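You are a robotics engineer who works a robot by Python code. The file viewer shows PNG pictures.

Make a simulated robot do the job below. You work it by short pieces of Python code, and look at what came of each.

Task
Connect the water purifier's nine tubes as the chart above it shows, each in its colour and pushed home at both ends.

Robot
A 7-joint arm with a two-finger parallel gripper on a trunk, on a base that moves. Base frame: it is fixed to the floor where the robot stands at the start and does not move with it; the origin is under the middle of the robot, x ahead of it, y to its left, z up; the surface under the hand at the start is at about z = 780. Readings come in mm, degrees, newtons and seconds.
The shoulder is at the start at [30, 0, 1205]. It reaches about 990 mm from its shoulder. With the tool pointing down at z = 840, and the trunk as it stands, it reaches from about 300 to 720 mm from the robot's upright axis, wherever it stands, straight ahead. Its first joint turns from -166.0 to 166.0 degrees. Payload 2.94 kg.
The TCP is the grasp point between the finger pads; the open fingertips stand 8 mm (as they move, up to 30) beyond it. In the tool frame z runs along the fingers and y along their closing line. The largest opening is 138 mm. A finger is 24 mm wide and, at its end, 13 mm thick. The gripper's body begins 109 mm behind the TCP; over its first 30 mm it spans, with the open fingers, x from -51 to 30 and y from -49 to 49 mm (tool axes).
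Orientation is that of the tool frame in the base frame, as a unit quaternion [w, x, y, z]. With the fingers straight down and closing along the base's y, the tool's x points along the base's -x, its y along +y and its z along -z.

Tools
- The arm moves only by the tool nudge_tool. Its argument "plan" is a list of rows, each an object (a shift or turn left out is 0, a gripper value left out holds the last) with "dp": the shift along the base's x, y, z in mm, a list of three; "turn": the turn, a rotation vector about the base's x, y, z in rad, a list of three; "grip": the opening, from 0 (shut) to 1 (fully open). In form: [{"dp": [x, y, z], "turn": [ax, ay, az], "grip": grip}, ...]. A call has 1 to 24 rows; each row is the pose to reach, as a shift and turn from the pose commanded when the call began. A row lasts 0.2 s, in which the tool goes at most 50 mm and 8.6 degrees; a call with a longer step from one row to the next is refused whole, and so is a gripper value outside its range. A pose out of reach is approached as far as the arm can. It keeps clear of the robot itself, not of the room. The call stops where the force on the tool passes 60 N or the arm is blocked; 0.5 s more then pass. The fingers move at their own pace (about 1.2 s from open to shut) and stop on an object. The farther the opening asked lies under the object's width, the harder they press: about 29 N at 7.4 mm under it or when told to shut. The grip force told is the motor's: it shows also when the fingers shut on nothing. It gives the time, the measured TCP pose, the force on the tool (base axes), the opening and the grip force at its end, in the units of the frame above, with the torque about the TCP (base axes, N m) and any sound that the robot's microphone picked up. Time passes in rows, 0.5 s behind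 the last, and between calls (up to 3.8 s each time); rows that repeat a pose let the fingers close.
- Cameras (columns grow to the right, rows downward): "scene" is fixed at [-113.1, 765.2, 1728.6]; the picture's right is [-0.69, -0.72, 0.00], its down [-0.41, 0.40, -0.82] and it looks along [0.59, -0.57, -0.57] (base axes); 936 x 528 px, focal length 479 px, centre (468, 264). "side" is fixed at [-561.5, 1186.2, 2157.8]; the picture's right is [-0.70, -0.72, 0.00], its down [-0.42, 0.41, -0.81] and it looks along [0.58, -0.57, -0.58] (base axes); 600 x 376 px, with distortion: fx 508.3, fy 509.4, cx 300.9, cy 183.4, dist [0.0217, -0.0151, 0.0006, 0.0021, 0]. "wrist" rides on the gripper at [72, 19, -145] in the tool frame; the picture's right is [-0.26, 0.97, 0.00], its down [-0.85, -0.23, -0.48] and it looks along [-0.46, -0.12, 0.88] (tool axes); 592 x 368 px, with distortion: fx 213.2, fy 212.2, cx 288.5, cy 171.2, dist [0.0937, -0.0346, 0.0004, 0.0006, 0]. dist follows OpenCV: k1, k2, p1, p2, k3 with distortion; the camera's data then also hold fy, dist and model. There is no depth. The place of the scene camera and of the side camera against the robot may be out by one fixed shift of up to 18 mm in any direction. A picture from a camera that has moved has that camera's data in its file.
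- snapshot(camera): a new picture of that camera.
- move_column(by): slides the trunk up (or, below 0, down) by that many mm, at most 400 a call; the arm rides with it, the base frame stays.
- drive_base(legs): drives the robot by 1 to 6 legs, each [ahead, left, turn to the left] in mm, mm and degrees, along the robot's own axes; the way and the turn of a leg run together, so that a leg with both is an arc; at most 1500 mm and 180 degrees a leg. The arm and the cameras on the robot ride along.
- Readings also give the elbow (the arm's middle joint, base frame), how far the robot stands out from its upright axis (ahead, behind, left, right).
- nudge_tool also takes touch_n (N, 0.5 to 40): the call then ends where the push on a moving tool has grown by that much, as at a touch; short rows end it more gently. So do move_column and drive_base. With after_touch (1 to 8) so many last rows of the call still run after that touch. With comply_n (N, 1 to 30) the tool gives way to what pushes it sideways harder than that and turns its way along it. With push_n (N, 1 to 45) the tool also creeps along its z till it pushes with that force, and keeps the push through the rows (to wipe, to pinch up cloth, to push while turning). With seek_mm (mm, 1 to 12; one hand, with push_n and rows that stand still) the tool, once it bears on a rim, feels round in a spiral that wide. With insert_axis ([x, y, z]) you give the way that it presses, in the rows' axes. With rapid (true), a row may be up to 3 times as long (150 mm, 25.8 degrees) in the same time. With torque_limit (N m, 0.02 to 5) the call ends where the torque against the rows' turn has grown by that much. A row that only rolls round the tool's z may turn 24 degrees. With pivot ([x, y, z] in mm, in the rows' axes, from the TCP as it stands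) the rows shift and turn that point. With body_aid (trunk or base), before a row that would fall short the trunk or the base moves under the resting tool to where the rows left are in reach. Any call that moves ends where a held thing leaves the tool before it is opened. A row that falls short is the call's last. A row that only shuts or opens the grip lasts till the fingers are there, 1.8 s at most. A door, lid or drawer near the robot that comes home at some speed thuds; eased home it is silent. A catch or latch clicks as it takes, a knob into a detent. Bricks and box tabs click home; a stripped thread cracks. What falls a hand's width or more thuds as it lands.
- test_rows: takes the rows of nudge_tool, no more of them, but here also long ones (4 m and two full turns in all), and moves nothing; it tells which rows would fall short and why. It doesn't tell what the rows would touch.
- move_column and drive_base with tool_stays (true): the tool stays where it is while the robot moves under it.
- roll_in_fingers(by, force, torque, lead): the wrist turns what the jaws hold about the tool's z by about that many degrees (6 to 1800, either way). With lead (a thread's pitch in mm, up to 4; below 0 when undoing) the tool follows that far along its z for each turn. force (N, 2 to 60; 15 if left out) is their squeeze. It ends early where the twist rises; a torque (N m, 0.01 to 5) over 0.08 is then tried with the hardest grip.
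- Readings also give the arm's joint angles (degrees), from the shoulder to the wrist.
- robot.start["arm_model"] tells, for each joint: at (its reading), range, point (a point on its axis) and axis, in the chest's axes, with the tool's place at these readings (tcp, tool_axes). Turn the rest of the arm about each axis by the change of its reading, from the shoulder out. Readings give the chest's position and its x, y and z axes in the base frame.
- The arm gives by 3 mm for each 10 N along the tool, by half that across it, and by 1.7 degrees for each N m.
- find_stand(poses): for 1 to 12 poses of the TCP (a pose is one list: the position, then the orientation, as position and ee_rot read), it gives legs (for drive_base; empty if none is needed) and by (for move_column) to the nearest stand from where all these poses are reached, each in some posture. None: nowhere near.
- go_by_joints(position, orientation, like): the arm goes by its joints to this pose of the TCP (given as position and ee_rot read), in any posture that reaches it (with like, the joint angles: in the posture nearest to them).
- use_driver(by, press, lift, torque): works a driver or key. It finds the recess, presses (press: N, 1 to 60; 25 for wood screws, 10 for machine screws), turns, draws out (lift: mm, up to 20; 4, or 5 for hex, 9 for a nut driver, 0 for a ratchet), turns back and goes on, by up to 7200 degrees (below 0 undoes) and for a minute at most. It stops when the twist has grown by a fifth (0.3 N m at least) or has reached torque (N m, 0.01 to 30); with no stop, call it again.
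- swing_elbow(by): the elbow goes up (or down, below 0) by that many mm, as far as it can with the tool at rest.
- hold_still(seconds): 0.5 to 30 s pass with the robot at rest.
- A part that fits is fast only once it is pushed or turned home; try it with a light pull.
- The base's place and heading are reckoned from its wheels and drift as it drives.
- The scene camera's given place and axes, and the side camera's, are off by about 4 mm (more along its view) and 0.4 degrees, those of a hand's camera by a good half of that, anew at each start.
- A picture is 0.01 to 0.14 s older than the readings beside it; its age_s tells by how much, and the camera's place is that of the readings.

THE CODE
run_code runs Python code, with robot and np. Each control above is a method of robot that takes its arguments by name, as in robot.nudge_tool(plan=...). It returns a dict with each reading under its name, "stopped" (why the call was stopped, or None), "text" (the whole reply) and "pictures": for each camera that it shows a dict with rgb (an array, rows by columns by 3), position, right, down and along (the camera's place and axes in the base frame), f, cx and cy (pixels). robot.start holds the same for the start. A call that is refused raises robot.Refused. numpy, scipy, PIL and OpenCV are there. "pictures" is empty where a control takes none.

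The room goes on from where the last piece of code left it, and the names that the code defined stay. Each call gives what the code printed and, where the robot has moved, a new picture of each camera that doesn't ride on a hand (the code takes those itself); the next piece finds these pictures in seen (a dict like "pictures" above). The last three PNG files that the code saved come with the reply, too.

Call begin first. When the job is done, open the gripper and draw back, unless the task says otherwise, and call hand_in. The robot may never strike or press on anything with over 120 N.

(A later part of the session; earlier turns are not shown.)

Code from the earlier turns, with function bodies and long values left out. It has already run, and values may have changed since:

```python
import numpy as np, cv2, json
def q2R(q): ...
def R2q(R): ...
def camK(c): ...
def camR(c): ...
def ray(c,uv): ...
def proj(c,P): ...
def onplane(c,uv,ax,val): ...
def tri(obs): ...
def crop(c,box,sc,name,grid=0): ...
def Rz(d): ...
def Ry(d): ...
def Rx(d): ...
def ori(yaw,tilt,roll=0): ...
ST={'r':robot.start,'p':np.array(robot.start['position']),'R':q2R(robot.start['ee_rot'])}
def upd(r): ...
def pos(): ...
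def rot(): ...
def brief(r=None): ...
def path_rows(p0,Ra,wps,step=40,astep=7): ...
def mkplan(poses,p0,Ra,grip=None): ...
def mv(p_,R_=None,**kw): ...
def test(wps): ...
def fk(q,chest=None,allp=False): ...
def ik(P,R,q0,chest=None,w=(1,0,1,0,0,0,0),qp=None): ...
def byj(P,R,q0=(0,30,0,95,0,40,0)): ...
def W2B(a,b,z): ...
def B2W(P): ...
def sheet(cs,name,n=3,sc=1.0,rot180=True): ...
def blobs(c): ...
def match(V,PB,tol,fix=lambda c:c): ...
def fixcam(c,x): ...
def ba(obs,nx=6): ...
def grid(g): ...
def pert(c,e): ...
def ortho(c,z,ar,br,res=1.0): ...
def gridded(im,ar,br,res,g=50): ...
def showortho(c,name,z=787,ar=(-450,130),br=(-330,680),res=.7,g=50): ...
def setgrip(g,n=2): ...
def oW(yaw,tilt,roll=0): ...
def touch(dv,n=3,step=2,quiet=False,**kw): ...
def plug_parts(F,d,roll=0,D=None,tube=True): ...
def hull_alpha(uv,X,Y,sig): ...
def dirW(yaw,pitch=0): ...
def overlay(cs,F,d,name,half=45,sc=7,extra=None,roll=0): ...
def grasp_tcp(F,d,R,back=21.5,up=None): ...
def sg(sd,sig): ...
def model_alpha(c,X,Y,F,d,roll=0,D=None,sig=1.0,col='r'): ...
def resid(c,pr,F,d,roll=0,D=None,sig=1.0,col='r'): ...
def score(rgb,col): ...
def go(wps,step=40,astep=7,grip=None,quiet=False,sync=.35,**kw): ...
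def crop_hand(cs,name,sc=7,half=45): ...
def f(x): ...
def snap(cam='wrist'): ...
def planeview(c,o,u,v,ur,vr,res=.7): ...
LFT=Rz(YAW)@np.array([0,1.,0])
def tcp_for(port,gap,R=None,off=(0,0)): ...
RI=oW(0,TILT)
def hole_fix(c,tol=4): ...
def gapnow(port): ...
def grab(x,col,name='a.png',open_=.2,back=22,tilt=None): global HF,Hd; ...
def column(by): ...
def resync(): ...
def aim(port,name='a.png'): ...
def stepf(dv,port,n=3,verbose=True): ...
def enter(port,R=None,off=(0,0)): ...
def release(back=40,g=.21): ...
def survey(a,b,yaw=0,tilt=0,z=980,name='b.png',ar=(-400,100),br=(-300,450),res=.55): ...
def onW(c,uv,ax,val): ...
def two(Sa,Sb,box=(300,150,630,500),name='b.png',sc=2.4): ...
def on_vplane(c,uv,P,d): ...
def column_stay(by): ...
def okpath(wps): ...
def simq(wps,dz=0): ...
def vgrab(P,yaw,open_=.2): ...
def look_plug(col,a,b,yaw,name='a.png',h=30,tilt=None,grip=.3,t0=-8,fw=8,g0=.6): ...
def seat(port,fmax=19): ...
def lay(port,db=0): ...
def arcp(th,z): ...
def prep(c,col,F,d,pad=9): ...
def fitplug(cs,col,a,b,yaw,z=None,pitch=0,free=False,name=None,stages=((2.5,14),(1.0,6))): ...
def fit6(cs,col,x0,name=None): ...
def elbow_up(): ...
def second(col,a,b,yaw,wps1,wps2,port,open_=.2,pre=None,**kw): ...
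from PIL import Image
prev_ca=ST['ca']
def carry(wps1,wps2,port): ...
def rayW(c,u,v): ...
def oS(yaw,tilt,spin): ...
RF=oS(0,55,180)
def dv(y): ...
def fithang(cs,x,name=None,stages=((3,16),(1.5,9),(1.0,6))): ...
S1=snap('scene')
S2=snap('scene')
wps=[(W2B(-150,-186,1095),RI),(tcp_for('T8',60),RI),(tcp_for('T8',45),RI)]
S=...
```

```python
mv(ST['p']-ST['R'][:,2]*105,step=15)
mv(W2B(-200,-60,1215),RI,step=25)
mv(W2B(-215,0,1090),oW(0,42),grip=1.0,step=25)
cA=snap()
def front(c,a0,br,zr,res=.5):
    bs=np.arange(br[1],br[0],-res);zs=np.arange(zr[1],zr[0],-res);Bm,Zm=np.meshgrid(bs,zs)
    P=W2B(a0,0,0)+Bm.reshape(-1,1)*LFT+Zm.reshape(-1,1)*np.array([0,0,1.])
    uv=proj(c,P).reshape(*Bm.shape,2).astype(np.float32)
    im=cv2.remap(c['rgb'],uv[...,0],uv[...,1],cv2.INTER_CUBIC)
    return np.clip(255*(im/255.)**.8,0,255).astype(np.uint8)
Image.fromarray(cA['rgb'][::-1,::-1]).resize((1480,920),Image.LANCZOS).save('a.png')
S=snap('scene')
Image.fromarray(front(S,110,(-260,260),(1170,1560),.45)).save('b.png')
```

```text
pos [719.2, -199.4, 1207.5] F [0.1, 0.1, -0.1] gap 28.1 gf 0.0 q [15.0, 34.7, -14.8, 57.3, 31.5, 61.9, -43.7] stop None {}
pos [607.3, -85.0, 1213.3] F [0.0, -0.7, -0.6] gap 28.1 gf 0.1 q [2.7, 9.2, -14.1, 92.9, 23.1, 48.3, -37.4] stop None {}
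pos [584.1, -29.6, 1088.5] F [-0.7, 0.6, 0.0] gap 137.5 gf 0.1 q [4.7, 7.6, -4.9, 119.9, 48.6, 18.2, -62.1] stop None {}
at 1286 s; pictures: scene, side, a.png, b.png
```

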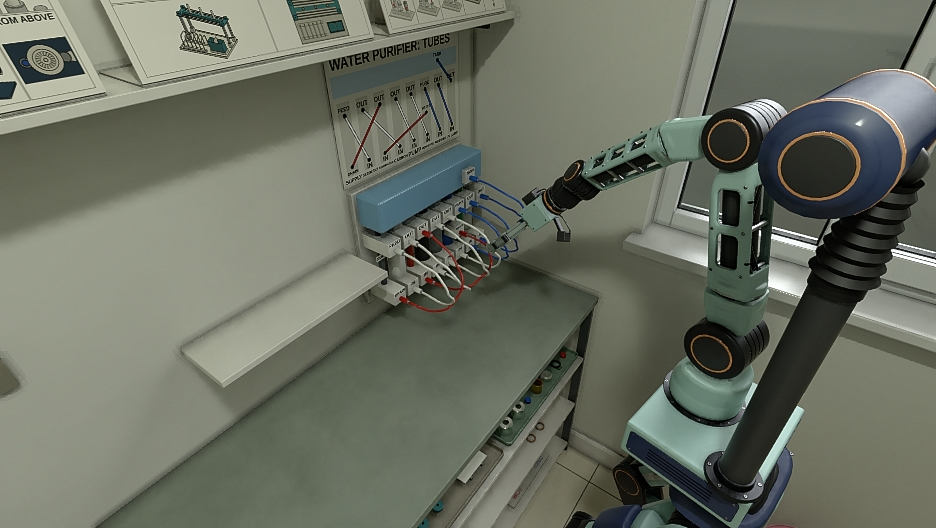

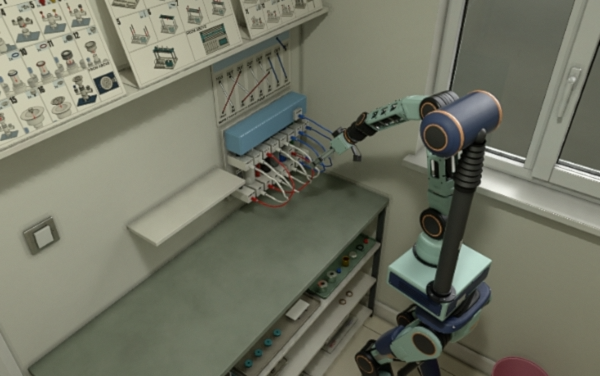

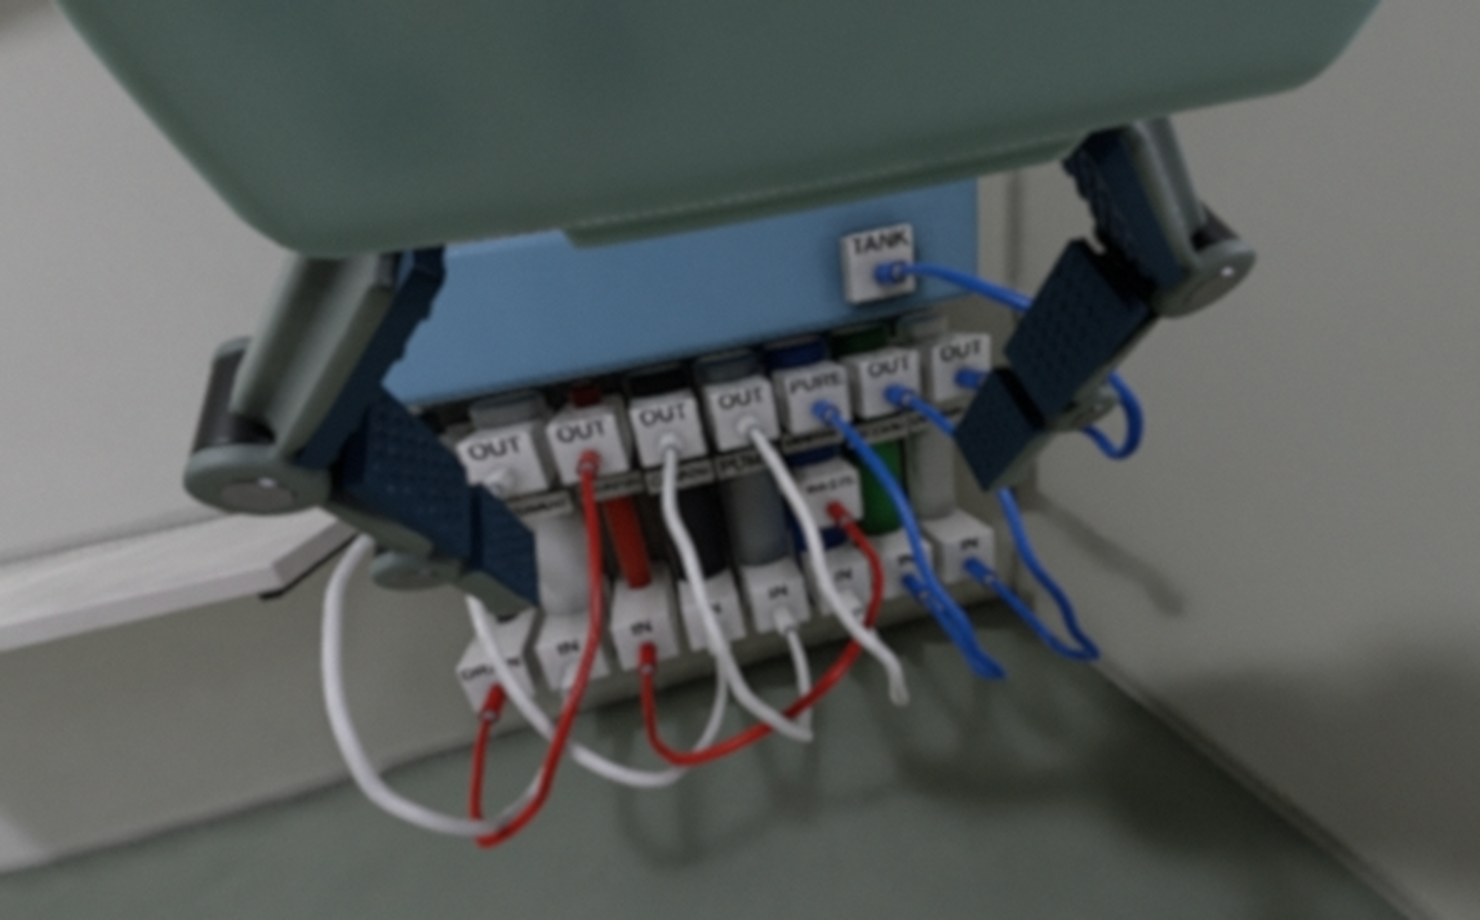

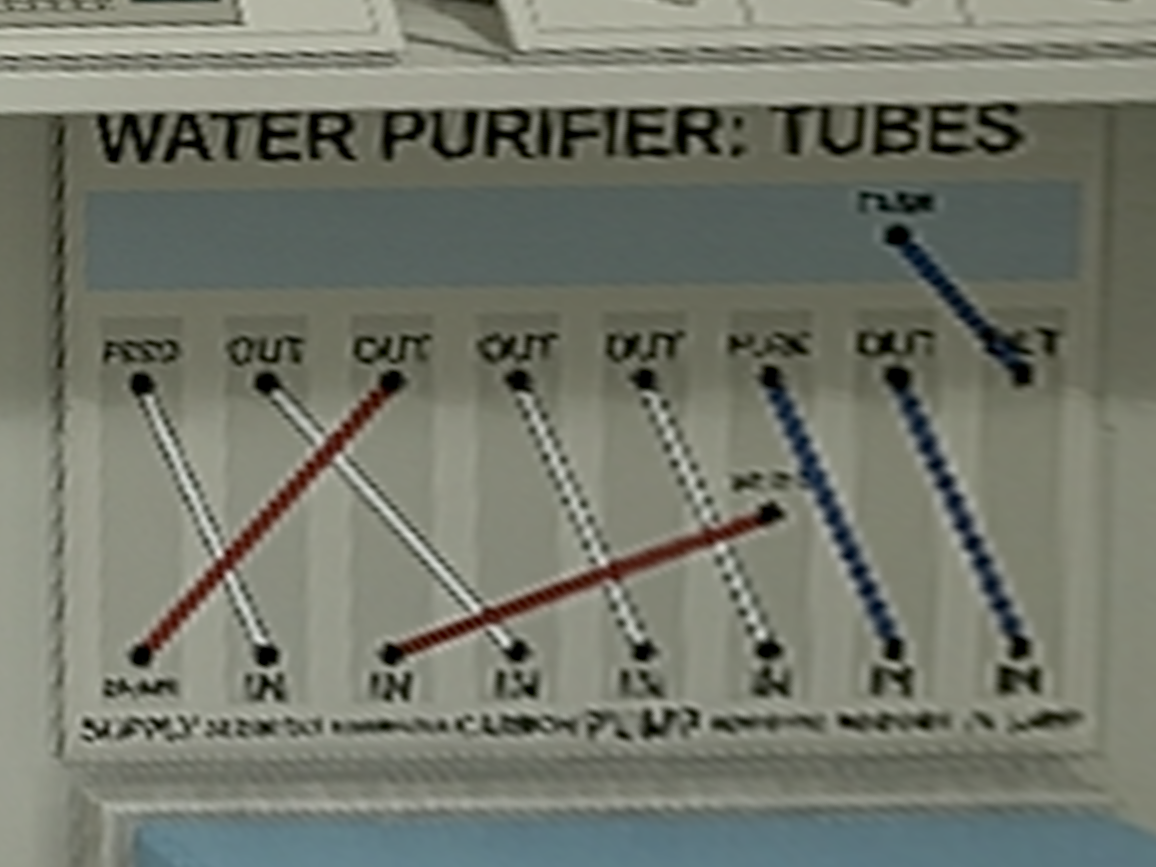

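```python
wps=[(W2B(-250,40,1130),oW(0,20)),(W2B(-340,120,1130),oW(0,0))]
print(simq(wps));assert okpath(wps);go(wps,step=25,grip=1.0)
upd(robot.hold_still(seconds=3));brief()
S=snap('scene');Image.fromarray(S['rgb']).crop((350,150,540,325)).resize((1330,1225),Image.LANCZOS).save('c.png')
```

```text
sim min j2 6 end [ -9.   6.   0. 102.  -0.  72.  -1.]
6.07856931305973
pos [438.1, 65.4, 1130.1] F [0.0, -0.1, -0.1] gap 137.5 gf 0.1 q [-16.4, 5.6, -7.7, 102.8, 0.9, 71.3, -1.7] stop None {}
pos [438.2, 65.4, 1130.1] F [0.0, 0.8, -0.1] gap 137.5 gf 0.0 q [-16.5, 5.9, -7.7, 102.4, 0.7, 71.8, -1.4] stop None {}
at 1291 s; pictures: scene, side, c.png
```

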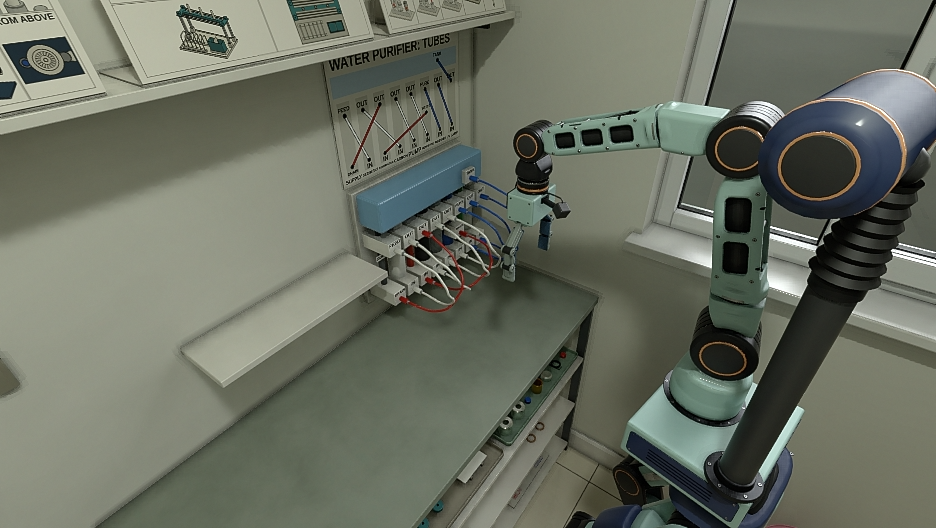

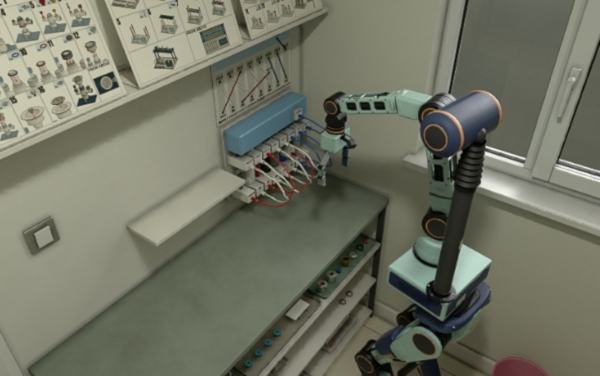

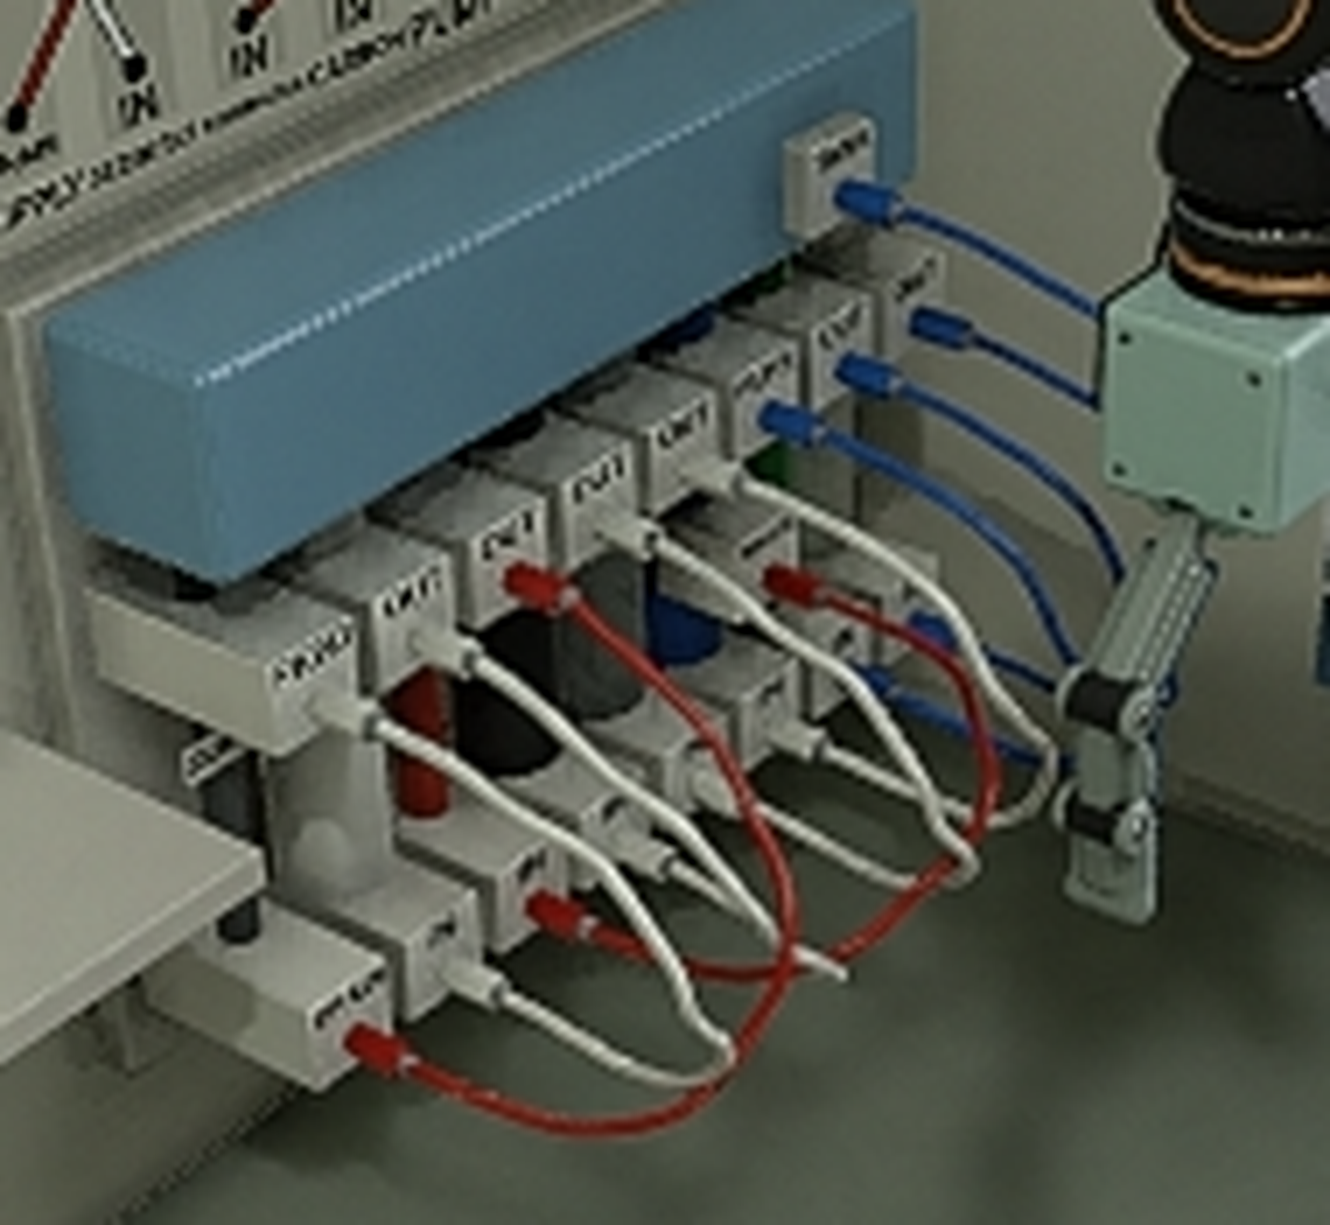

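Request:
hand_in()

```text
Handed in.
```

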